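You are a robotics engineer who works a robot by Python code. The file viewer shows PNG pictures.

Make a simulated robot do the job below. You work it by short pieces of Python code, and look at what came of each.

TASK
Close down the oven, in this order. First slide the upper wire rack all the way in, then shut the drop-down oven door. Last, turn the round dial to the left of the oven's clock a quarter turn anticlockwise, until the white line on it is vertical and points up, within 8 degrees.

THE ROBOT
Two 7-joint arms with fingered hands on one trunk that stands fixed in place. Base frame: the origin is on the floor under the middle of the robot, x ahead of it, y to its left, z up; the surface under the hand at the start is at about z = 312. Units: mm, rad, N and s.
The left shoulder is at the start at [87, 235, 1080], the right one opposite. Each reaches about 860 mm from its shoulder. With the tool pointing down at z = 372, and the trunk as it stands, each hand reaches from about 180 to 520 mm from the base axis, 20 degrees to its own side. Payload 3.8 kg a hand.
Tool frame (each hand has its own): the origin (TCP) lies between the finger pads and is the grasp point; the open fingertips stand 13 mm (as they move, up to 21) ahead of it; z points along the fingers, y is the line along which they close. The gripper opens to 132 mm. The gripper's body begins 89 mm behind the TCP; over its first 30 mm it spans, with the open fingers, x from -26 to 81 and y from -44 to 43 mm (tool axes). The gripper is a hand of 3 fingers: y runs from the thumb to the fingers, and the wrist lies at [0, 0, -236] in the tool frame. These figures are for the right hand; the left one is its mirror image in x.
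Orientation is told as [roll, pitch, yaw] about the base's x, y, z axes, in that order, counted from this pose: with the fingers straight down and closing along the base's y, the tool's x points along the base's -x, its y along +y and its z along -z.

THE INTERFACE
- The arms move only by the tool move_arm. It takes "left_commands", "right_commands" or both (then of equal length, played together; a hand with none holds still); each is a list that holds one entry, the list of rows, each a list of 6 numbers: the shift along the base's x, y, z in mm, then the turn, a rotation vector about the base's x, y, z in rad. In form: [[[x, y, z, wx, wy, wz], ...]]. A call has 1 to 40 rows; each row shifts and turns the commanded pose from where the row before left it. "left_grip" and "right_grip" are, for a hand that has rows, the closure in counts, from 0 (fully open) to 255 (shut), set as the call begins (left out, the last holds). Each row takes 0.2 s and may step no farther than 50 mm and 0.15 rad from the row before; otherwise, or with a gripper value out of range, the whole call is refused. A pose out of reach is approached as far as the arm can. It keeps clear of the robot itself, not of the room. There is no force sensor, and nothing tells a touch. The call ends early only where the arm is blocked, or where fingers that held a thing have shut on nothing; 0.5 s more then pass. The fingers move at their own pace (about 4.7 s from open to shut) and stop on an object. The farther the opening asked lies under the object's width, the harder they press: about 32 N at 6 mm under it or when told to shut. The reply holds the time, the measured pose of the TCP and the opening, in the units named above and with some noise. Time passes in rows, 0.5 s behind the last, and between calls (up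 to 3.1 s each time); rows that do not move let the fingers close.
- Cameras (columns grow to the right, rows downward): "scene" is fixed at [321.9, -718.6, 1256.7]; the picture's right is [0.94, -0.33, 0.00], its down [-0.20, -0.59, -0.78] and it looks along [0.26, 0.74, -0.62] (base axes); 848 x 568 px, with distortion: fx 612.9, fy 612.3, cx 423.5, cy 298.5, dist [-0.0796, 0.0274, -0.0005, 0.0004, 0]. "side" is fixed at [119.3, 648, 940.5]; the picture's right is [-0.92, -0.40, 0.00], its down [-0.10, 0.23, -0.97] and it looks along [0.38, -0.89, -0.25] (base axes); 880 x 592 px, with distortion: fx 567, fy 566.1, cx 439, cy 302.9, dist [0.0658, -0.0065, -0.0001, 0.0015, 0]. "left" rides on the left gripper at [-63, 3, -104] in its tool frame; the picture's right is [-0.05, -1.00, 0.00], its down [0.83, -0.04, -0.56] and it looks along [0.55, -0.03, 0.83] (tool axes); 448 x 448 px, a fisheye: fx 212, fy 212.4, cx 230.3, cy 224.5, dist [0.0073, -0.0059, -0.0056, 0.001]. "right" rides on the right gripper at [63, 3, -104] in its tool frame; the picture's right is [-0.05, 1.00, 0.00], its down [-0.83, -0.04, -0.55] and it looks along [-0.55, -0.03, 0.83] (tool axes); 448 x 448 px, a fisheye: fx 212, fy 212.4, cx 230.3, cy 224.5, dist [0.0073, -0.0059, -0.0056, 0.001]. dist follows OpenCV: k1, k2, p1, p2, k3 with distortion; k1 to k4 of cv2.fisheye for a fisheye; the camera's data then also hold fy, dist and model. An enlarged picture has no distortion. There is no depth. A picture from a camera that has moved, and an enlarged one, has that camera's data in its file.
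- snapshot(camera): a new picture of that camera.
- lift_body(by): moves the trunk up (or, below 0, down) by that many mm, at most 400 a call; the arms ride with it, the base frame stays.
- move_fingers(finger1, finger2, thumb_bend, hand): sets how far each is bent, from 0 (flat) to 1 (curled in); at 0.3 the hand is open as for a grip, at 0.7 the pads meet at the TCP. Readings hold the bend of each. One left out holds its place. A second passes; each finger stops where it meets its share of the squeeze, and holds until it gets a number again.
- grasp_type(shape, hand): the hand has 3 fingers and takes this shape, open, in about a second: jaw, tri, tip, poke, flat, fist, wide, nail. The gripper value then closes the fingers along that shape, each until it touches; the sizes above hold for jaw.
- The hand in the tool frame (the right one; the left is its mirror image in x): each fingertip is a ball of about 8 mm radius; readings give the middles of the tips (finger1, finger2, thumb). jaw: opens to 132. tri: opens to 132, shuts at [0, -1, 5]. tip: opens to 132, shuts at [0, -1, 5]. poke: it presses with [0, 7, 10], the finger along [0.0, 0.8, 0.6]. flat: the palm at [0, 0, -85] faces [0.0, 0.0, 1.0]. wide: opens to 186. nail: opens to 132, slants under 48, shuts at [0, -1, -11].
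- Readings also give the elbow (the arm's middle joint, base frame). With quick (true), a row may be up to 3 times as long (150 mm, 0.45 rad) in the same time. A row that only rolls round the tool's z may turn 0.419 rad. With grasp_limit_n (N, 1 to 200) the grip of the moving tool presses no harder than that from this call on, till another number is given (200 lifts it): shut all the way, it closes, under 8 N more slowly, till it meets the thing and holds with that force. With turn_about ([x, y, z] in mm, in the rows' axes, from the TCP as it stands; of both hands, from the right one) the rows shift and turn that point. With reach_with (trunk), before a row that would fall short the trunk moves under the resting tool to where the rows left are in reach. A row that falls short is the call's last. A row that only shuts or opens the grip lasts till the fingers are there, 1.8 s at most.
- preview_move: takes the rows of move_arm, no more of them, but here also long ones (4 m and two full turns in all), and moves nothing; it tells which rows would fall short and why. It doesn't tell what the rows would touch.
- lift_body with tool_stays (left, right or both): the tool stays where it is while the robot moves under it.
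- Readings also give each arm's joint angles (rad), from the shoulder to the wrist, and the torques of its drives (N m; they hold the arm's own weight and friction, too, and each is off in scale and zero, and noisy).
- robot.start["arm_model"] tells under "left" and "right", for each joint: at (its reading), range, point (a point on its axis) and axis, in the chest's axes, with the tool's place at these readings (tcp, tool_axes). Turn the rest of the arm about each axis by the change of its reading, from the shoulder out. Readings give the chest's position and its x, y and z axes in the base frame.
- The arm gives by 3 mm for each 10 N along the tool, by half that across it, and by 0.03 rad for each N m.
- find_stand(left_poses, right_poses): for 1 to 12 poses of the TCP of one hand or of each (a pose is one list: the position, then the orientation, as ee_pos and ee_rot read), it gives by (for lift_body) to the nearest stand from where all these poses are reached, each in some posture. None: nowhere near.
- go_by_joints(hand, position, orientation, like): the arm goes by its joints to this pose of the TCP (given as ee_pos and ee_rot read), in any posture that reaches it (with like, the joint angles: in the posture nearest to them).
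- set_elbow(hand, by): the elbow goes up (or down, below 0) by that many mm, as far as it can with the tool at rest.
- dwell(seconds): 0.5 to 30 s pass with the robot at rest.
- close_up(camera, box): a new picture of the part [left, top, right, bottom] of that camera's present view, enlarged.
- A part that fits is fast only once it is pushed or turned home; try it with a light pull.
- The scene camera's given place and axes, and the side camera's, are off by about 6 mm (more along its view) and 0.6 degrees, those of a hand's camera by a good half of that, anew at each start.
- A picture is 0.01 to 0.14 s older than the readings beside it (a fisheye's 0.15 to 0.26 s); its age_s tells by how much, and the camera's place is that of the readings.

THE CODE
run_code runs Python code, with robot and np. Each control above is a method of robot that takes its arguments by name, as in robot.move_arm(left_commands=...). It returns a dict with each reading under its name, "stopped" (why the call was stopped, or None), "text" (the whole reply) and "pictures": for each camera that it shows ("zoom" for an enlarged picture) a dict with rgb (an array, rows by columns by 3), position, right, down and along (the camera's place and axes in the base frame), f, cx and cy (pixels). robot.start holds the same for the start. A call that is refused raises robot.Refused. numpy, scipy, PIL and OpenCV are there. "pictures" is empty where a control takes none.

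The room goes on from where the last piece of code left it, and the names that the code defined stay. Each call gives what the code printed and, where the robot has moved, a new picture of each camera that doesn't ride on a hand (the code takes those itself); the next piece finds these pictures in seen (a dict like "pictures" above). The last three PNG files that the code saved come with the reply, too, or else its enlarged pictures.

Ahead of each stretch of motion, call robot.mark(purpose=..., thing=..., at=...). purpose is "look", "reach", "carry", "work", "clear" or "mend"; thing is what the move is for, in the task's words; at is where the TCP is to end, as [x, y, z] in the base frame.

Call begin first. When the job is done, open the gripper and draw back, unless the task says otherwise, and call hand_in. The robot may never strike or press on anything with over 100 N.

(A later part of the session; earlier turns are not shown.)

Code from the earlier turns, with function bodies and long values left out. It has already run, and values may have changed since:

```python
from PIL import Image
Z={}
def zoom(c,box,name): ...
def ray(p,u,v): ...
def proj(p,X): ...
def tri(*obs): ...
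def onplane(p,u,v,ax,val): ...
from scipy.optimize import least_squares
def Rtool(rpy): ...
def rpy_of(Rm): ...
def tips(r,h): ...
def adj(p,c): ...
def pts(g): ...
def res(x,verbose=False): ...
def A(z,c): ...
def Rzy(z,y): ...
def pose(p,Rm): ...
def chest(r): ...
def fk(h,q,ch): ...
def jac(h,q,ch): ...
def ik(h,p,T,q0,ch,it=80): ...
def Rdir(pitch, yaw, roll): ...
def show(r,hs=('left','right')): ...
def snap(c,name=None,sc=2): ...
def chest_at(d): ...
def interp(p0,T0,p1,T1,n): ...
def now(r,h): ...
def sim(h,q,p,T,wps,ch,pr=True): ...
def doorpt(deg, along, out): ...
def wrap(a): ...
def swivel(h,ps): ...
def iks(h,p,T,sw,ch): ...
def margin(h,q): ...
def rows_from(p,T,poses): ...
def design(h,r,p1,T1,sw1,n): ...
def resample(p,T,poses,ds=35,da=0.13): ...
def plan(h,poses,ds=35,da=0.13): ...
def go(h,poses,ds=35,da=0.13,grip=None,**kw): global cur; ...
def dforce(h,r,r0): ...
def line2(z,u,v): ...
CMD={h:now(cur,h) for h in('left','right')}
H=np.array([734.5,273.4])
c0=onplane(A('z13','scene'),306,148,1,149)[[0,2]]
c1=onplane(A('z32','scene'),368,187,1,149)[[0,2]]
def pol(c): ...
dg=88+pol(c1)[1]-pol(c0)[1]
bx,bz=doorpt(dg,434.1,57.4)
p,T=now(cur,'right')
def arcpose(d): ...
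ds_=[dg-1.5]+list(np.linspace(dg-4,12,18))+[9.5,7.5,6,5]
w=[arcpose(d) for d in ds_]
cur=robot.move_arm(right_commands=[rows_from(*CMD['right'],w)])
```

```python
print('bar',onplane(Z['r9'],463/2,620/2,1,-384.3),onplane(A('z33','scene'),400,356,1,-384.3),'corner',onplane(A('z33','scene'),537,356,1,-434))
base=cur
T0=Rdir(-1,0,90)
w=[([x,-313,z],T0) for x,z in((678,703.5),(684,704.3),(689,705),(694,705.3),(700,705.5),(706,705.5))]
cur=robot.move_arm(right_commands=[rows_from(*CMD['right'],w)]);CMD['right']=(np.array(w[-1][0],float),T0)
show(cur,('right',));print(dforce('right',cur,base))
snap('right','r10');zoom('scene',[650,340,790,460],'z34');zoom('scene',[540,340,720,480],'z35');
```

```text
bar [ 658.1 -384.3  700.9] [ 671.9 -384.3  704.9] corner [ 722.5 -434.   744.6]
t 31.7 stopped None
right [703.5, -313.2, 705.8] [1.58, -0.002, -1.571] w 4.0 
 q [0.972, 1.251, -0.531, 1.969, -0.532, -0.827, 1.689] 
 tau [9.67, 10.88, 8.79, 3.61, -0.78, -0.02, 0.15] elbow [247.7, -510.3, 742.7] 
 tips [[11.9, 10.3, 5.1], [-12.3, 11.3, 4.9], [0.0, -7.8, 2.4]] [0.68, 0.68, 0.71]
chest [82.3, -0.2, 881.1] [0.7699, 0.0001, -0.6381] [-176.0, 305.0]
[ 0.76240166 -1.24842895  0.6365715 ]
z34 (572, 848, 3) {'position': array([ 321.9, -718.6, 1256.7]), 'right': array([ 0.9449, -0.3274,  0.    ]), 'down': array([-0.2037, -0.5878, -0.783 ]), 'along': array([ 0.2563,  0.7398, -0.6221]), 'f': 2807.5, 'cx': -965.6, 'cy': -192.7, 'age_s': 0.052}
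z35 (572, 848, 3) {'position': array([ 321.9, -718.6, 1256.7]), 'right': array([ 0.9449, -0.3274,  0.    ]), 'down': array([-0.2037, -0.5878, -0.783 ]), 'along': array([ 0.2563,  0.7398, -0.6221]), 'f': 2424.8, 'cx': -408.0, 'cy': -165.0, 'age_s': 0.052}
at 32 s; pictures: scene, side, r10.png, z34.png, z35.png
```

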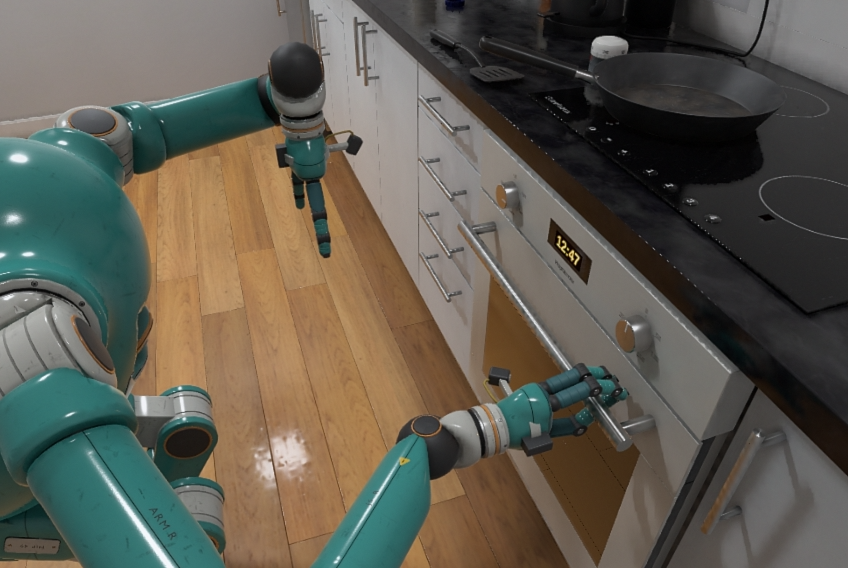

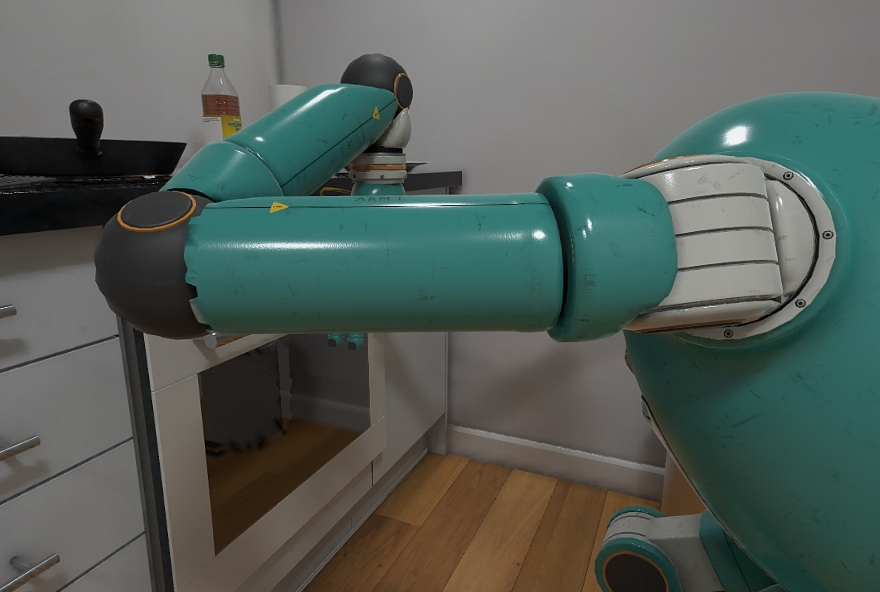

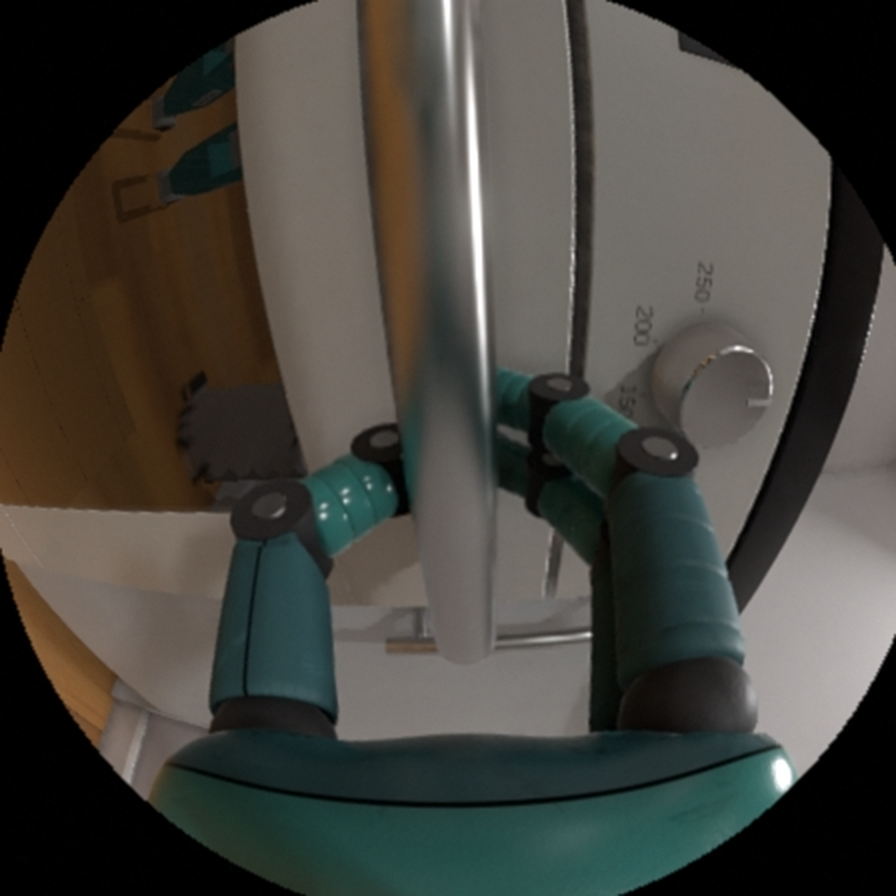

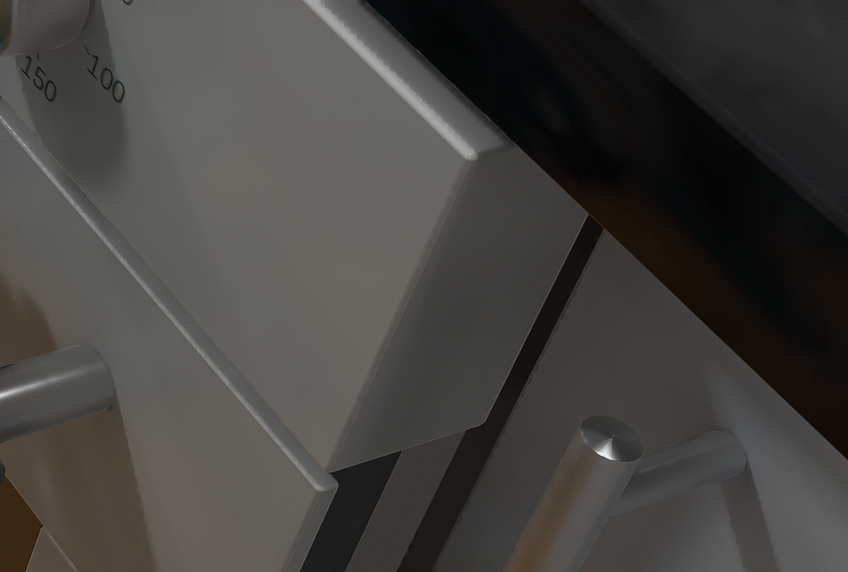

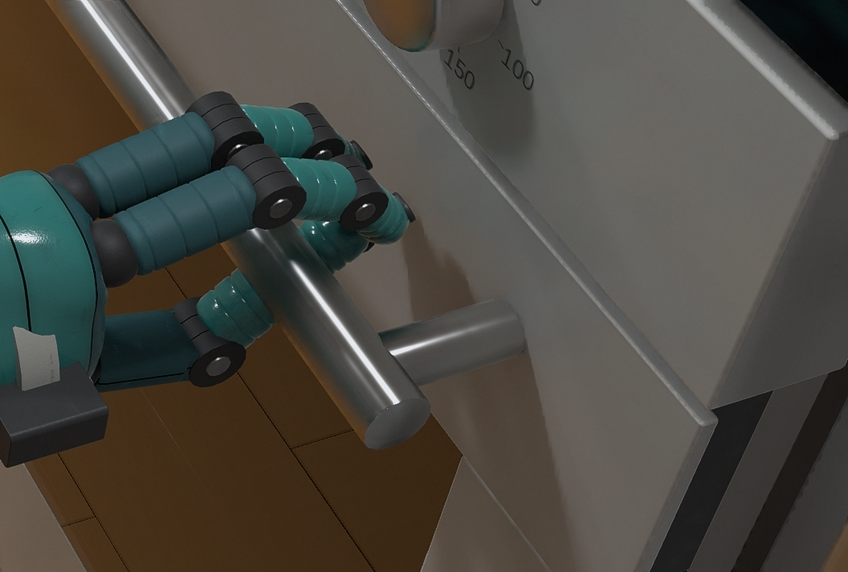

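```python
print('door corner',onplane(A('z34','scene'),319,490,1,-434),'panel corner',onplane(A('z34','scene'),329,472,1,-434))
robot.mark(purpose='clear',thing='oven door',at=[560,-320,700])
w=[([x,y,z],T0) for x,y,z in((705,-313,705.5),(704,-313,705.5),(703,-313,705.5),(702,-313,705.5),(700,-313,705.5),(698,-313,705.5),(696,-313,705.5),(692,-313,705.5),(684,-313,705.5),(670,-313,705.5),(648,-313,705.5),(618,-315,704),(586,-318,702),(560,-320,700))]
cur=robot.move_arm(right_commands=[rows_from(*CMD['right'],w)],right_grip=160)
show(cur)
CMD={h:now(cur,h) for h in('left','right')}
for roll in(50,70,90,110,135):
    pathL,qs=design('left',cur,[645,34,800],Rdir(0,0,roll),40,22)
    rows=rows_from(*now(cur,'left'),pathL)
    print(roll,sum(np.linalg.norm(r_[3:]) for r_ in rows),qs[-1][0].round(2))
```

```text
door corner [ 727.  -434.   745.1] panel corner [ 727.6 -434.   751.3]
t 35.0 stopped None
left [426.2, 104.4, 763.6] [0.0, 0.002, 0.0] w 132.2 
 q [1.997, 0.972, -0.733, 2.154, -1.36, 2.009, 0.087] 
 tau [15.36, 4.65, 6.68, 0.19, 0.27, -0.1, 0.03] elbow [420.5, 375.6, 863.8] 
 tips [[-12.0, 73.9, 5.4], [12.2, 73.7, 4.6], [0.2, -74.8, 3.2]] [0.3, 0.3, 0.3]
right [555.3, -320.8, 702.6] [1.578, -0.003, -1.572] w 49.1 
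 q [0.475, 1.478, -0.389, 2.4, -0.742, -1.091, 1.892] 
 tau [4.34, 8.64, 6.18, 2.62, -0.85, -0.26, 0.14] elbow [161.4, -553.6, 798.6] 
 tips [[11.6, 32.8, 6.0], [-11.5, 32.9, 4.3], [0.3, -33.7, 3.6]] [0.55, 0.55, 0.55]
chest [82.2, -0.1, 881.1] [0.77, 0.0, -0.638] [-176.0, 305.0]
50 4.746834173519933 [ 1.3   0.36 -0.59  2.11 -0.62 -1.38  1.53]
70 4.494289866049506 [ 1.3   0.36 -0.59  2.11 -0.62 -1.38  1.18]
90 4.255984670260395 [ 1.3   0.36 -0.59  2.11 -0.62 -1.38  0.83]
110 4.034715707454169 [ 1.3   0.36 -0.59  2.11 -0.62 -1.38  0.48]
135 3.7870839129961875 [ 1.3   0.36 -0.59  2.11 -0.62 -1.38  0.05]
at 35 s; pictures: scene, side
```

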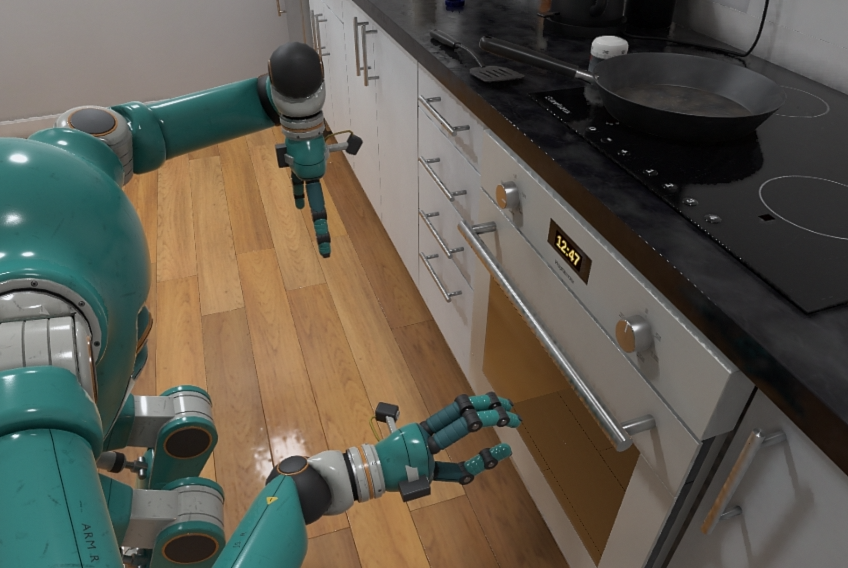

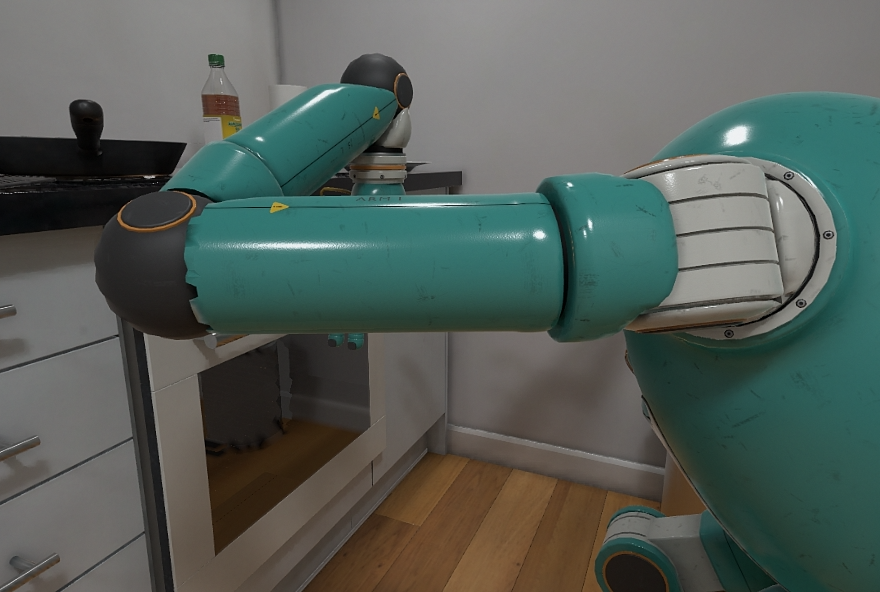

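```python
Td=Rdir(0,0,40)
rows=plan('left',[([655,34,797],Td)],da=0.12);print(len(rows))
print(robot.preview_move(left_commands=[rows+[[57,0,0,0,0,0],[0,0,0,-1.75,0,0],[-90,0,0,0,0,0]]])['text'])
q=sim('left',cur['left_joint angles'],*now(cur,'left'),[([655,34,797],Td),([712,34,797],Td),([712,34,797],Rdir(0,0,-50))],chest(cur))
# dial size
for z,c,pp in(('z1','side',[(463,204),(476,383),(410,285),(537,295)]),('z2','scene',[(348,172),(378,351),(322,235),(395,285)])):
    print([onplane(A(z,c),u,v,0,706.5) for u,v in pp])
print([onplane(A('z1','side'),u,v,0,727) for u,v in [(392,192),(327,290),(405,385)]])
for n,u,v in(('r9',688,358),('r10',727,396)):print(n,onplane(Z[n],u/2,v/2,0,705.8))
```

```text
15
every row is in reach
left fingertips at the last pose, as now bent (base frame): [[628.0, 82.0, 738.0], [628.0, 61.0, 726.0], [627.0, -3.0, 862.0]]
[655  34 797] [ 2.74  0.62 -2.28  2.09 -2.84  1.68  0.21] 0.0 elbow [ 422.  226. 1027.] wrist [419.  34. 797.]
[712  34 797] [ 2.75  0.59 -2.36  1.89 -2.84  1.48  0.23] 0.0 elbow [ 421.  216. 1028.] wrist [476.  34. 797.]
[712  34 797] [ 2.75  0.59 -2.36  1.89 -2.84  1.48  1.81] 0.0 elbow [ 421.  216. 1028.] wrist [476.  34. 797.]
[array([706.5,  35.1, 816.5]), array([706.5,  36. , 777.5]), array([706.5,  52.3, 801.6]), array([706.5,  15.5, 793.5])]
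[array([706.5,  43.2, 814.2]), array([706.5,  21.5, 781.5]), array([706.5,  53.3, 793.5]), array([706.5,  16.4, 800.6])]
[array([727. ,  34.3, 817.7]), array([727. ,  55.2, 799.5]), array([727. ,  35.8, 775.3])]
r9 [ 705.8 -304.3  791.6]
r10 [ 705.8 -305.7  794.3]
at 35 s; pictures: scene, side
```

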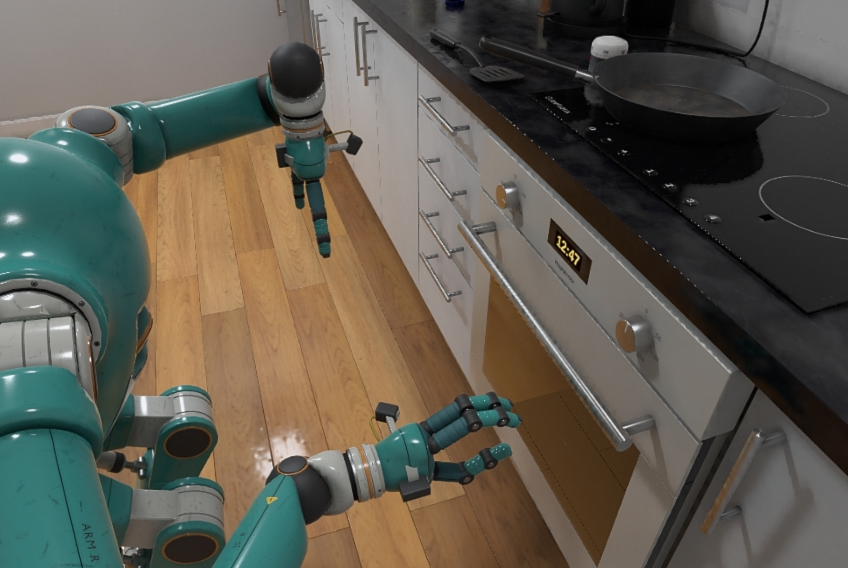

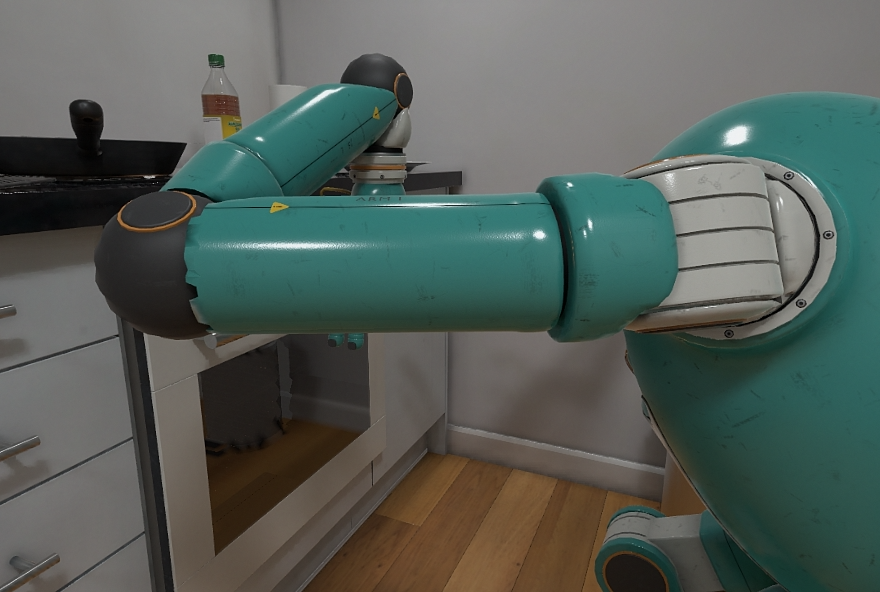

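```python
robot.mark(purpose='reach',thing='round dial left of the clock',at=[710,34,797])
go('left',[([660,34.5,797],Td)],da=0.12,grip=147)
snap('left','l11');zoom('left',[165,120,295,250],'z36');zoom('side',[180,205,330,315],'z37')
Image.fromarray(Z['z36']['rgb']).resize((896,896),Image.LANCZOS).save('z36.png')
```

```text
t 38.4 stopped None
left [659.5, 36.9, 797.1] [1.575, -0.875, -1.576] w 55.2 
 q [2.726, 0.634, -2.272, 2.07, -2.859, 1.665, 0.197] 
 tau [16.95, 4.58, 6.0, -0.88, -0.02, 0.59, -0.06] elbow [422.3, 227.5, 1023.3] 
 tips [[-13.0, 36.8, 4.9], [11.9, 37.3, 4.5], [0.5, -37.8, 4.0]] [0.53, 0.53, 0.53]
chest [82.3, 0.3, 880.6] [0.7697, -0.0002, -0.6384] [-176.0, 305.0]
err [-0.5  2.4  0.1] [-0.002 -0.003 -0.002]
z36 (448, 448, 3) {'position': array([557.3,  -1.9, 847.9]), 'right': array([ 0.0012, -0.8   , -0.5999]), 'down': array([-0.5518,  0.4998, -0.6676]), 'along': array([ 0.834 ,  0.3318, -0.4408]), 'f': 647.9, 'cx': 225.0, 'cy': 363.2, 'age_s': 0.192}
z37 (587, 880, 3) {'position': array([119.3, 648. , 940.5]), 'right': array([-0.9182, -0.3961,  0.    ]), 'down': array([-0.0974,  0.2258, -0.9693]), 'along': array([ 0.384 , -0.89  , -0.2459]), 'f': 3027.9, 'cx': 1414.0, 'cy': 521.8, 'age_s': 0.049}
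at 38 s; pictures: scene, side, l11.png, z37.png, z36.png
```

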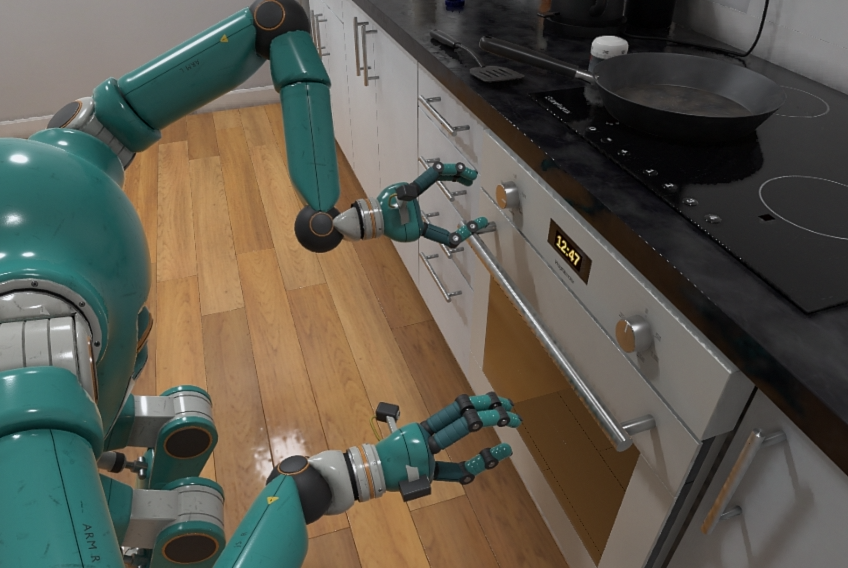

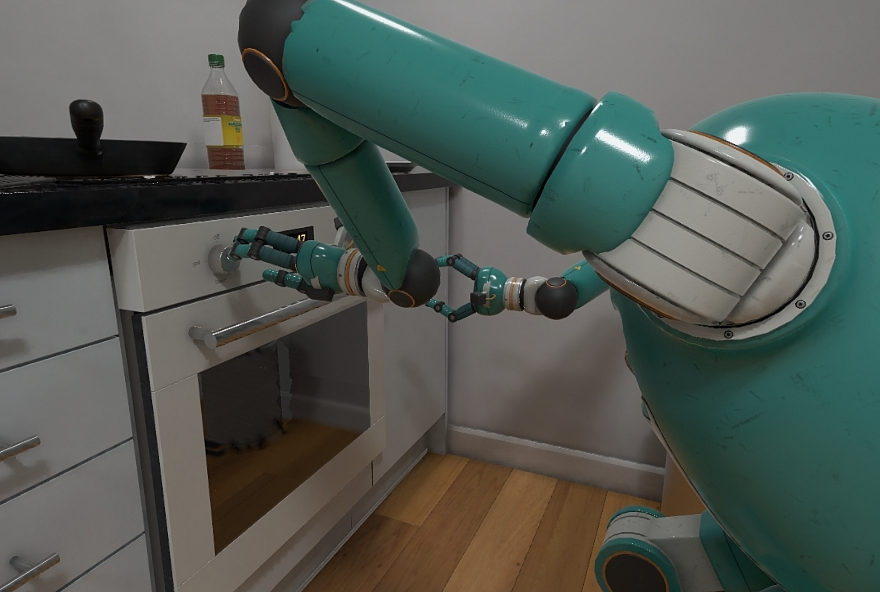

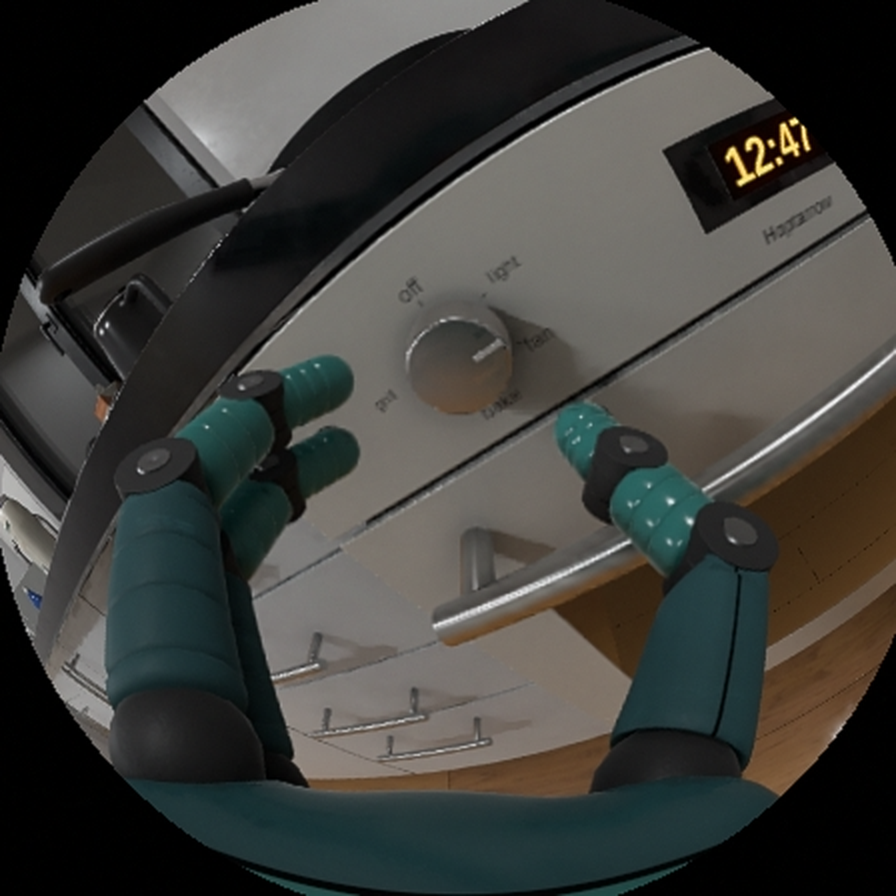

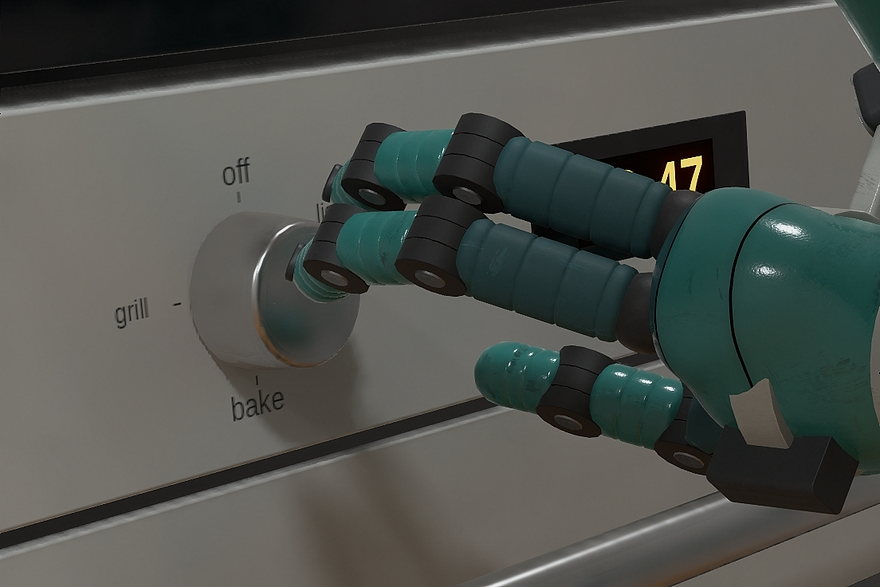

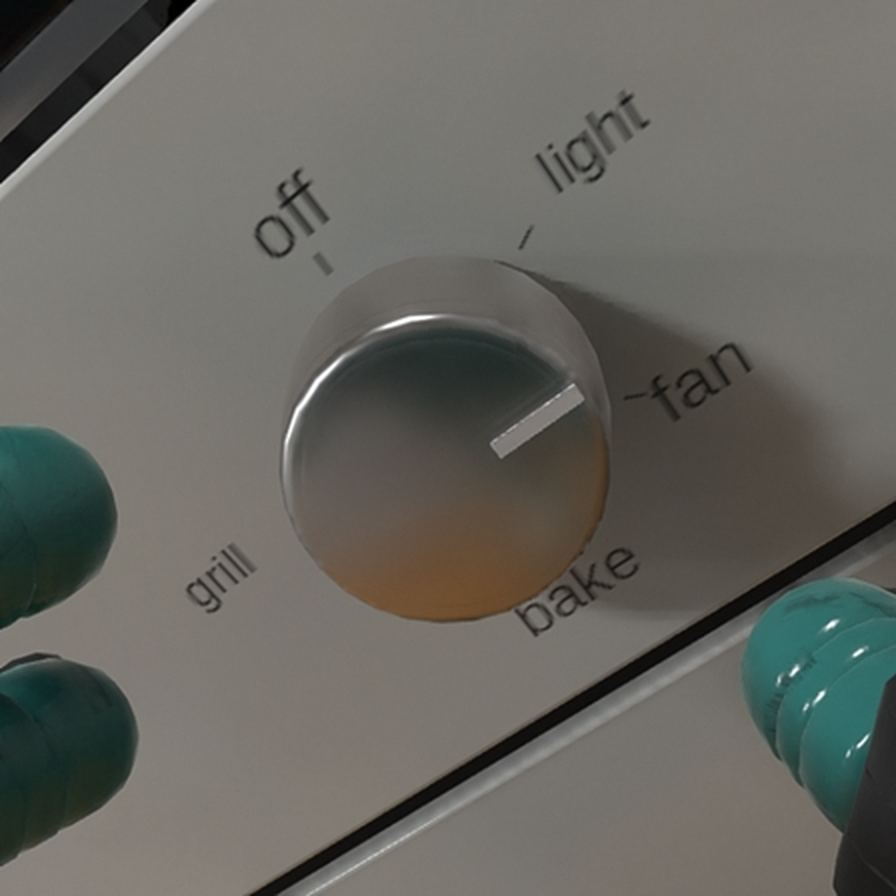

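```python
z=Z['z36']
print('off',tri((z,323/2,264/2),(A('z1','side'),387,174),(A('z2','scene'),456,145)))
print('li',tri((z,495/2,450/2),(A('z1','side'),504,289),(A('z2','scene'),367,279)))
print('lo',tri((z,579/2,391/2),(A('z1','side'),541,282),(A('z2','scene'),390,305)))
print('hand only',onplane(z,323/2,264/2,0,727.9),onplane(z,495/2,450/2,0,704.8),onplane(z,579/2,391/2,0,704.8))
rim=np.array([onplane(z,u/2,v/2,0,707.5)[1:] for u,v in[(280,462),(298,535),(350,592),(445,623),(530,597),(590,535),(609,462),(420,316),(330,360)]])
so=least_squares(lambda c:np.linalg.norm(rim-c[:2],axis=1)-c[2],[34,797,20]);print('rim',so.x)
tl=tips(cur,'left');print(tl)
print('tips in hand cam',[(proj(Z['l11'],t)*2).round() for t in tl],[(proj(z,t)*2).round() for t in tl])
print('tips in side',[proj(A('z37','side'),t).round() for t in tl])
print('thumb tri',tri((z,825/2,660/2),(A('z37','side'),507,374)))
zoom('scene',[430,150,540,250],'z38');print([proj(A('z38','scene'),t).round() for t in tl])
```

```text
off (array([727.3,  35.4, 822.4]), [2.0, 0.7, 1.4])
li (array([704.9,  27.8, 797.3]), [1.4, 0.7, 1.0])
lo (array([705.2,  16. , 797.1]), [1.4, 0.7, 0.8])
hand only [727.9  36.5 824.1] [704.8  28.7 798.4] [704.8  16.6 798.4]
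rim [ 36.41870307 798.24946015  20.07118705]
[[664.34889712  56.80323949 830.67974471]
 [664.03184908  73.14841012 811.88732929]
 [663.50956874   8.19926339 772.49753922]]
tips in hand cam [array([333., 385.]), array([339., 457.]), array([583., 438.])] [array([ 43., 523.]), array([ 68., 753.]), array([836., 693.])]
tips in side [array([362., 187.]), array([323., 272.]), array([511., 380.])]
thumb tri (array([665.9,   7.4, 774.2]), [0.6, 0.6])
z38 (572, 848, 3) {'position': array([ 321.9, -718.6, 1256.7]), 'right': array([ 0.9449, -0.3274,  0.    ]), 'down': array([-0.2037, -0.5878, -0.783 ]), 'along': array([ 0.2563,  0.7398, -0.6221]), 'f': 3464.2, 'cx': 73.9, 'cy': 846.1, 'age_s': 0.03}
[array([344., 141.]), array([317., 177.]), array([400., 418.])]
at 38 s; pictures: z38.png
```

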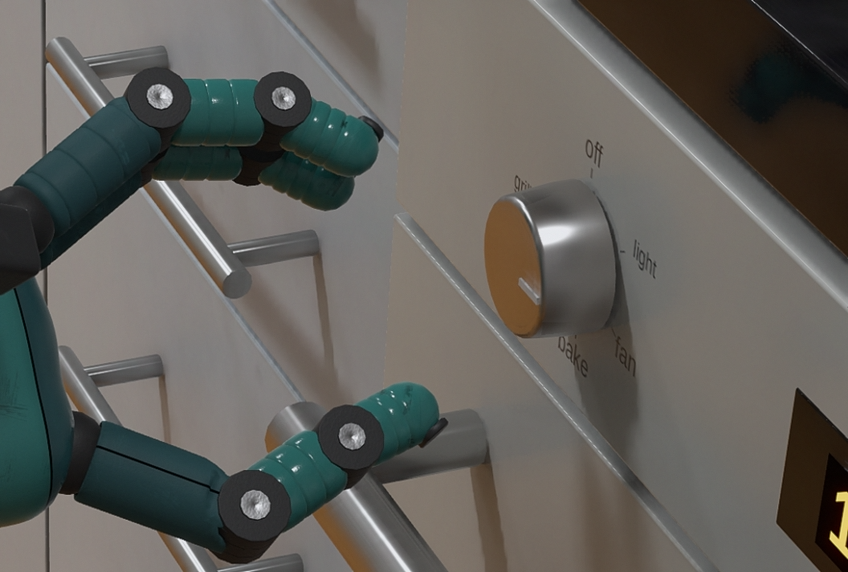

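```python
CMD['left']=now(cur,'left')
w=[([x,y,797.3],Td) for x,y in((676,36),(691,35.3),(702,35.3),(708.5,35.3))]
cur=robot.move_arm(left_commands=[rows_from(*CMD['left'],w)]);show(cur,('left',))
p,T=now(cur,'left');e=np.array([708.3,35.3,797.3])-p;print(e)
base=cur
if np.linalg.norm(e)<5 and not cur['stopped']:
    e=e if np.linalg.norm(e)>1.5 else np.zeros(3)
    cur=robot.move_arm(left_commands=[[[*map(float,e),0,0,0]]+[[0]*6]*3],left_grip=215,grasp_limit_n=25);show(cur,('left',))
    print(dforce('left',cur,base))
zoom('left',[150,150,310,310],'z39');zoom('scene',[460,150,570,250],'z40');zoom('side',[180,205,330,315],'z41');
```

```text
t 39.5 stopped None
left [709.6, 33.9, 797.3] [1.572, -0.874, -1.569] w 55.2 
 q [2.719, 0.613, -2.316, 1.899, -2.864, 1.503, 0.199] 
 tau [17.71, 4.7, 5.62, -1.34, -0.12, 0.55, -0.02] elbow [422.9, 224.5, 1022.9] 
 tips [[-13.0, 36.8, 4.9], [11.9, 37.3, 4.5], [0.5, -37.8, 4.0]] [0.53, 0.53, 0.53]
chest [82.1, -0.1, 881.5] [0.7702, 0.0, -0.6378] [-176.0, 305.0]
[-1.3  1.4  0. ]
t 40.6 stopped None
left [708.8, 33.1, 795.5] [1.57, -0.874, -1.569] w 33.1 
 q [2.719, 0.613, -2.316, 1.901, -2.866, 1.504, 0.199] 
 tau [18.5, 4.97, 5.4, -2.1, -0.04, 1.47, -0.02] elbow [422.9, 224.5, 1022.9] 
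 tips [[-11.9, 22.6, 4.8], [11.9, 22.4, 3.1], [-0.1, -24.9, 4.6]] [0.61, 0.61, 0.6]
chest [82.3, -0.2, 881.5] [0.7701, 0.0001, -0.638] [-176.0, 305.0]
[0.06960559 0.91532222 1.57585158]
z39 (448, 448, 3) {'position': array([604.8,  -5.8, 845.7]), 'right': array([-0.0011, -0.7995, -0.6007]), 'down': array([-0.5559,  0.4998, -0.6643]), 'along': array([ 0.8313,  0.3332, -0.4449]), 'f': 533.0, 'cx': 224.8, 'cy': 206.9, 'age_s': 0.202}
z40 (572, 848, 3) {'position': array([ 321.9, -718.6, 1256.7]), 'right': array([ 0.9449, -0.3274,  0.    ]), 'down': array([-0.2037, -0.5878, -0.783 ]), 'along': array([ 0.2563,  0.7398, -0.6221]), 'f': 3458.2, 'cx': -96.0, 'cy': 845.7, 'age_s': 0.04}
z41 (587, 880, 3) {'position': array([119.3, 648. , 940.5]), 'right': array([-0.9182, -0.3961,  0.    ]), 'down': array([-0.0974,  0.2258, -0.9693]), 'along': array([ 0.384 , -0.89  , -0.2459]), 'f': 3027.9, 'cx': 1414.0, 'cy': 521.8, 'age_s': 0.026}
at 41 s; pictures: scene, side, z39.png, z40.png, z41.png
```

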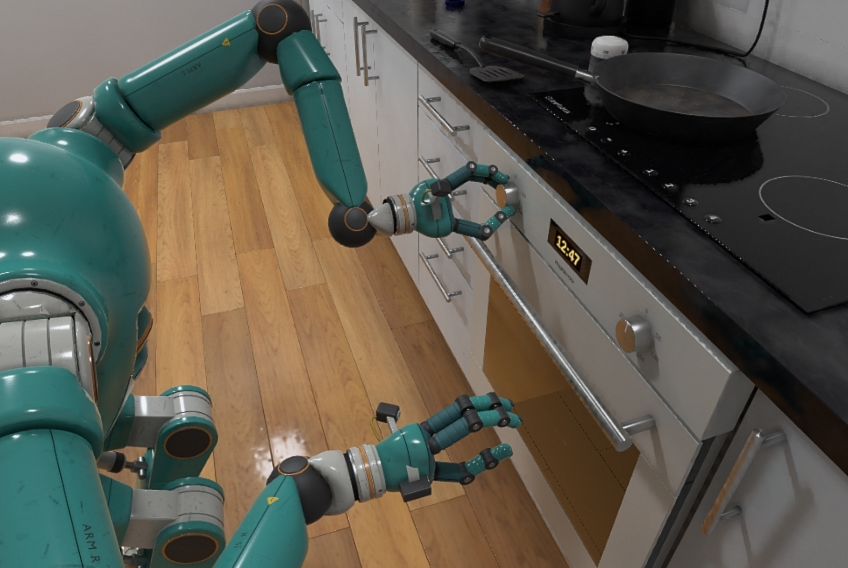

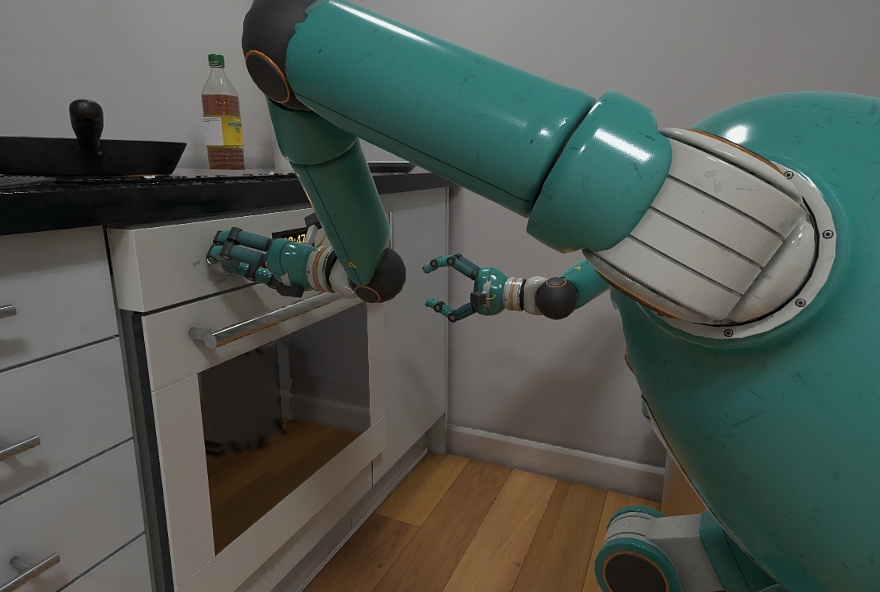

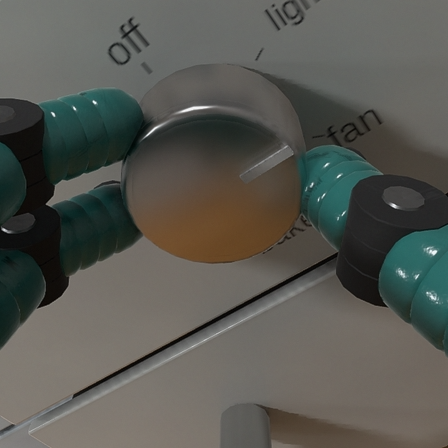

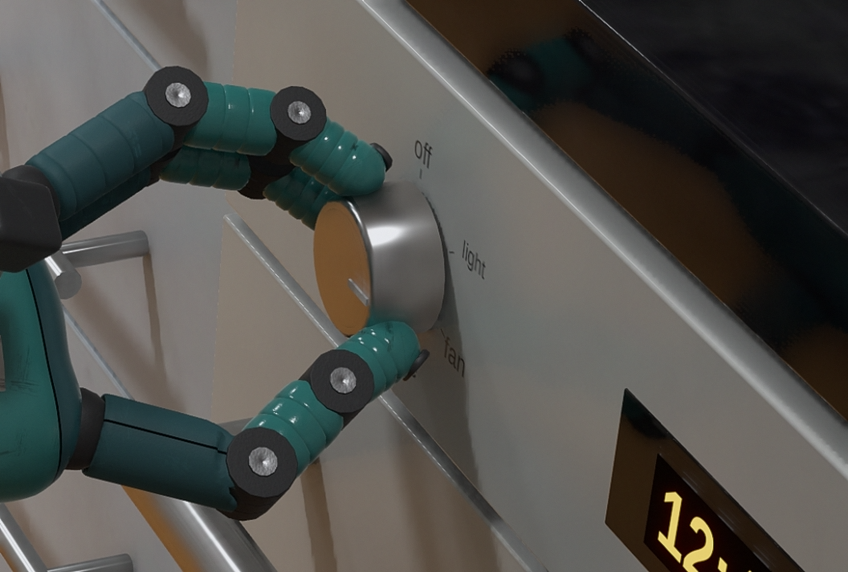

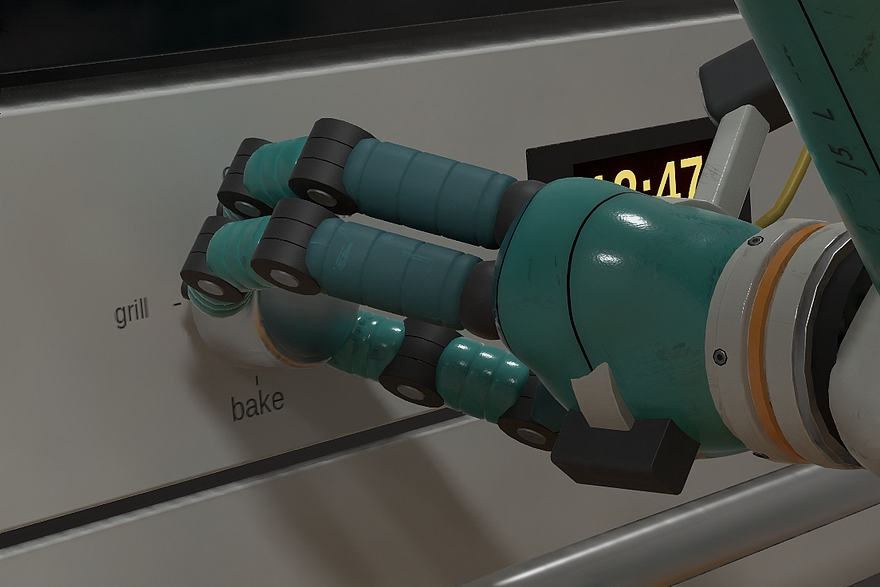

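```python
robot.mark(purpose='work',thing='round dial left of the clock',at=[709,34,796])
st=np.array([.07,.12]+[.148]*8+[.12,.075]);st*=np.radians(90)/st.sum()
cur=robot.move_arm(left_commands=[[[0,0,0,float(-a),0,0] for a in st]]);show(cur,('left',))
zoom('left',[150,150,310,310],'z42');zoom('scene',[460,150,570,250],'z43');zoom('side',[180,205,330,315],'z44')
Image.fromarray(Z['z42']['rgb']).resize((896,896),Image.LANCZOS).save('z42.png')
```

```text
t 43.4 stopped None
left [708.4, 33.9, 797.6] [-1.569, -0.698, 1.567] w 32.3 
 q [2.724, 0.611, -2.321, 1.901, -2.862, 1.499, 1.773] 
 tau [17.16, 6.4, 4.63, -2.41, 0.14, 1.12, 0.02] elbow [424.0, 222.8, 1024.4] 
 tips [[-11.9, 22.6, 4.8], [11.9, 22.6, 5.5], [-0.1, -24.9, 4.6]] [0.61, 0.61, 0.6]
chest [81.3, 0.5, 882.2] [0.7705, 0.0001, -0.6374] [-176.0, 305.0]
z42 (448, 448, 3) {'position': array([604.5,  84.7, 835.8]), 'right': array([ 0.0021, -0.6019,  0.7986]), 'down': array([-0.5565, -0.6642, -0.4991]), 'along': array([ 0.8308, -0.4434, -0.3364]), 'f': 533.0, 'cx': 224.8, 'cy': 206.9, 'age_s': 0.211}
z43 (572, 848, 3) {'position': array([ 321.9, -718.6, 1256.7]), 'right': array([ 0.9449, -0.3274,  0.    ]), 'down': array([-0.2037, -0.5878, -0.783 ]), 'along': array([ 0.2563,  0.7398, -0.6221]), 'f': 3458.2, 'cx': -96.0, 'cy': 845.7, 'age_s': 0.049}
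z44 (587, 880, 3) {'position': array([119.3, 648. , 940.5]), 'right': array([-0.9182, -0.3961,  0.    ]), 'down': array([-0.0974,  0.2258, -0.9693]), 'along': array([ 0.384 , -0.89  , -0.2459]), 'f': 3027.9, 'cx': 1414.0, 'cy': 521.8, 'age_s': 0.035}
at 43 s; pictures: scene, side, z43.png, z44.png, z42.png
```

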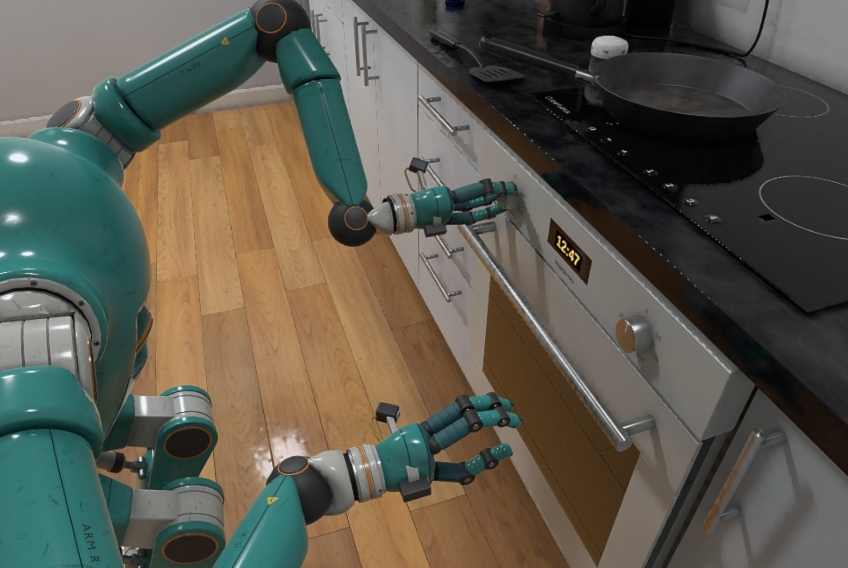

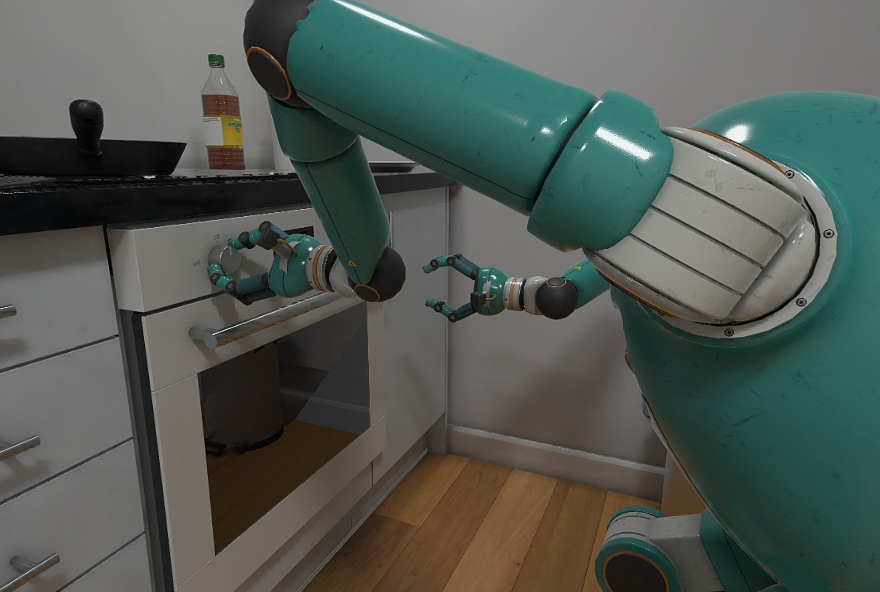

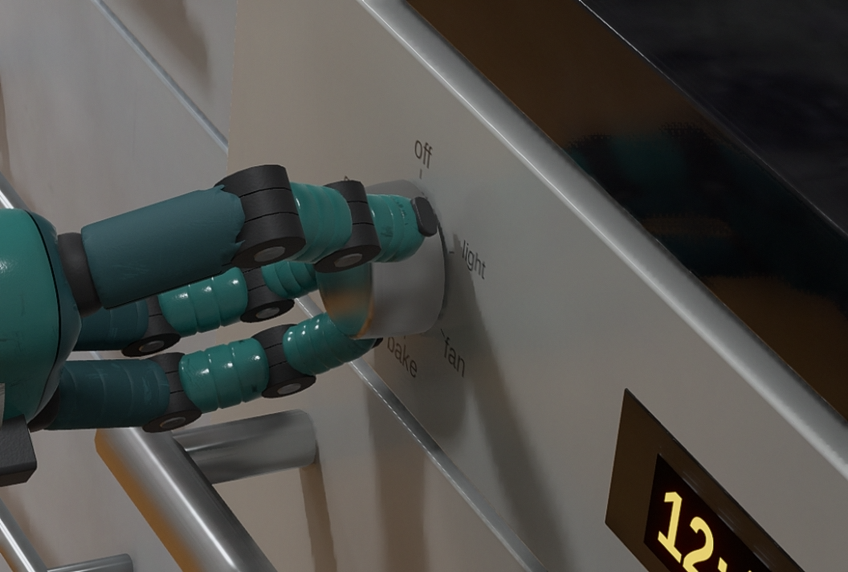

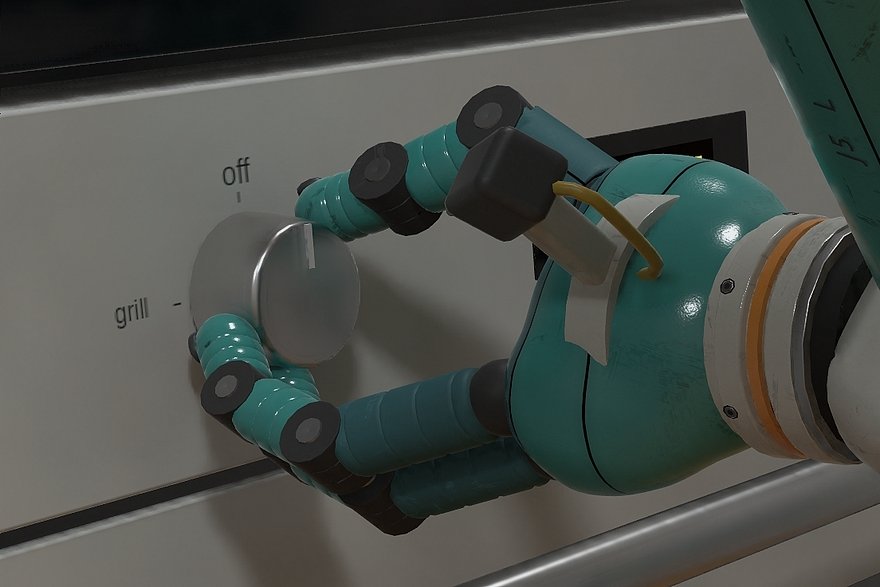

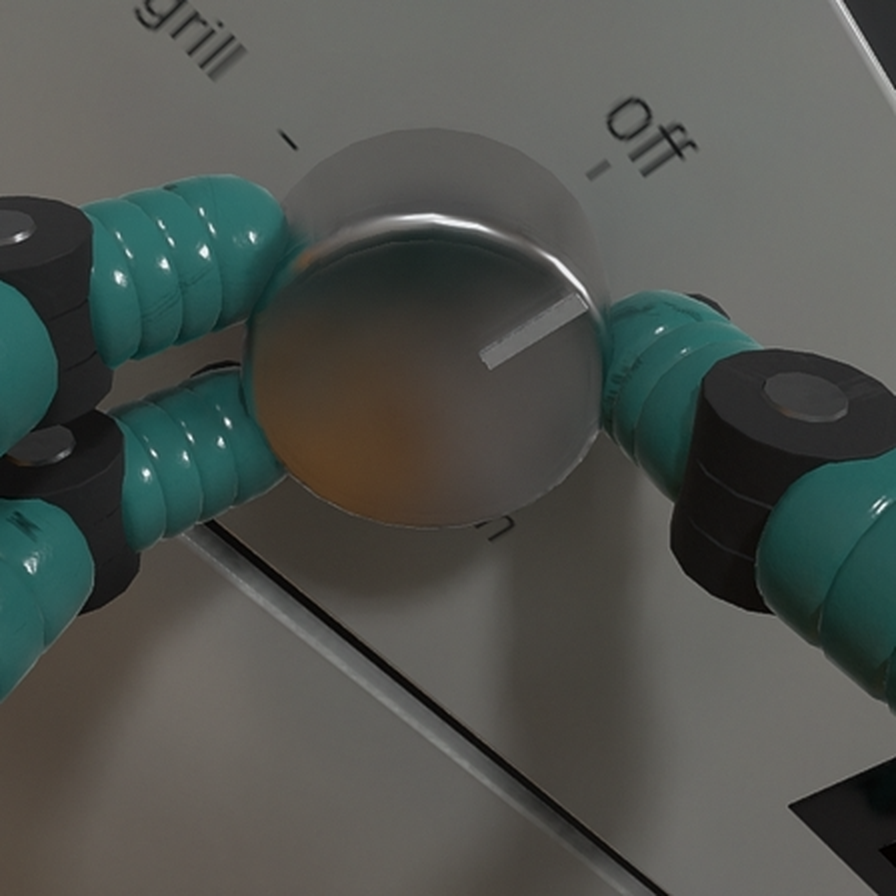

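```python
def ang(p,a,b):
    d=np.subtract(*[(lambda o,dd:o+dd*(704.8-o[0])/dd[0])(*ray(p,*uv)) for uv in(b,a)]);return np.degrees(np.arctan2(-d[1],d[2]))
a1=ang(Z['z42'],(484/2,361/2),(581/2,301/2));a2=ang(A('z44','side'),(312,268),(309,223));print(a1,a2)
if abs(a1)<3.5:
    robot.mark(purpose='clear',thing='round dial left of the clock',at=[615,34,797])
    rows=[[0]*6]*3+[[-d,0,0,0,0,0] for d in(5,12,22,28,26)]
    pr=robot.preview_move(left_commands=[rows]);print(pr['text'])
    cur=robot.move_arm(left_commands=[rows],left_grip=145);show(cur)
    zoom('left',[175,110,285,220],'z45');zoom('side',[180,215,270,305],'z46');zoom('side',[100,190,420,592],'z47')
    Image.fromarray(Z['z45']['rgb']).resize((896,896),Image.LANCZOS).save('z45.png')
```

```text
0.8249428907155778 1.7362243215334372
every row is in reach
left fingertips at the last pose, as now bent (base frame): [[620.0, 58.0, 787.0], [620.0, 40.0, 771.0], [619.0, 18.0, 816.0]]
t 46.3 stopped None
left [616.0, 34.2, 798.0] [-1.568, -0.7, 1.566] w 56.4 
 q [2.772, 0.588, -2.276, 2.206, -2.787, 1.789, 1.833] 
 tau [16.28, 4.31, 5.4, -0.39, -0.02, 0.74, -0.07] elbow [415.0, 213.5, 1036.3] 
 tips [[-11.6, 35.8, 5.2], [12.3, 36.6, 4.0], [-0.4, -37.3, 3.5]] [0.53, 0.53, 0.53]
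right [556.5, -320.6, 701.9] [1.578, -0.003, -1.572] w 49.1 
 q [0.476, 1.478, -0.387, 2.4, -0.74, -1.093, 1.89] 
 tau [4.11, 9.84, 5.99, 3.16, -0.73, -0.18, 0.12] elbow [163.8, -553.7, 799.0] 
 tips [[11.6, 32.8, 6.0], [-11.5, 32.9, 4.3], [0.3, -33.7, 3.6]] [0.55, 0.55, 0.55]
chest [81.6, 1.3, 881.0] [0.7695, 0.0, -0.6386] [-176.0, 305.0]
z45 (448, 448, 3) {'position': array([511.2,  85.3, 836.9]), 'right': array([ 0.0002, -0.6042,  0.7968]), 'down': array([-0.5578, -0.6615, -0.5014]), 'along': array([ 0.83  , -0.4443, -0.3371]), 'f': 756.5, 'cx': 225.0, 'cy': 463.7, 'age_s': 0.203}
z46 (587, 880, 3) {'position': array([119.3, 648. , 940.5]), 'right': array([-0.9182, -0.3961,  0.    ]), 'down': array([-0.0974,  0.2258, -0.9693]), 'along': array([ 0.384 , -0.89  , -0.2459]), 'f': 3713.4, 'cx': 1828.9, 'cy': 572.7, 'age_s': 0.027}
z47 (587, 880, 3) {'position': array([119.3, 648. , 940.5]), 'right': array([-0.9182, -0.3961,  0.    ]), 'down': array([-0.0974,  0.2258, -0.9693]), 'along': array([ 0.384 , -0.89  , -0.2459]), 'f': 836.2, 'cx': 662.8, 'cy': 166.3, 'age_s': 0.027}
at 46 s; pictures: scene, side, z46.png, z47.png, z45.png
```

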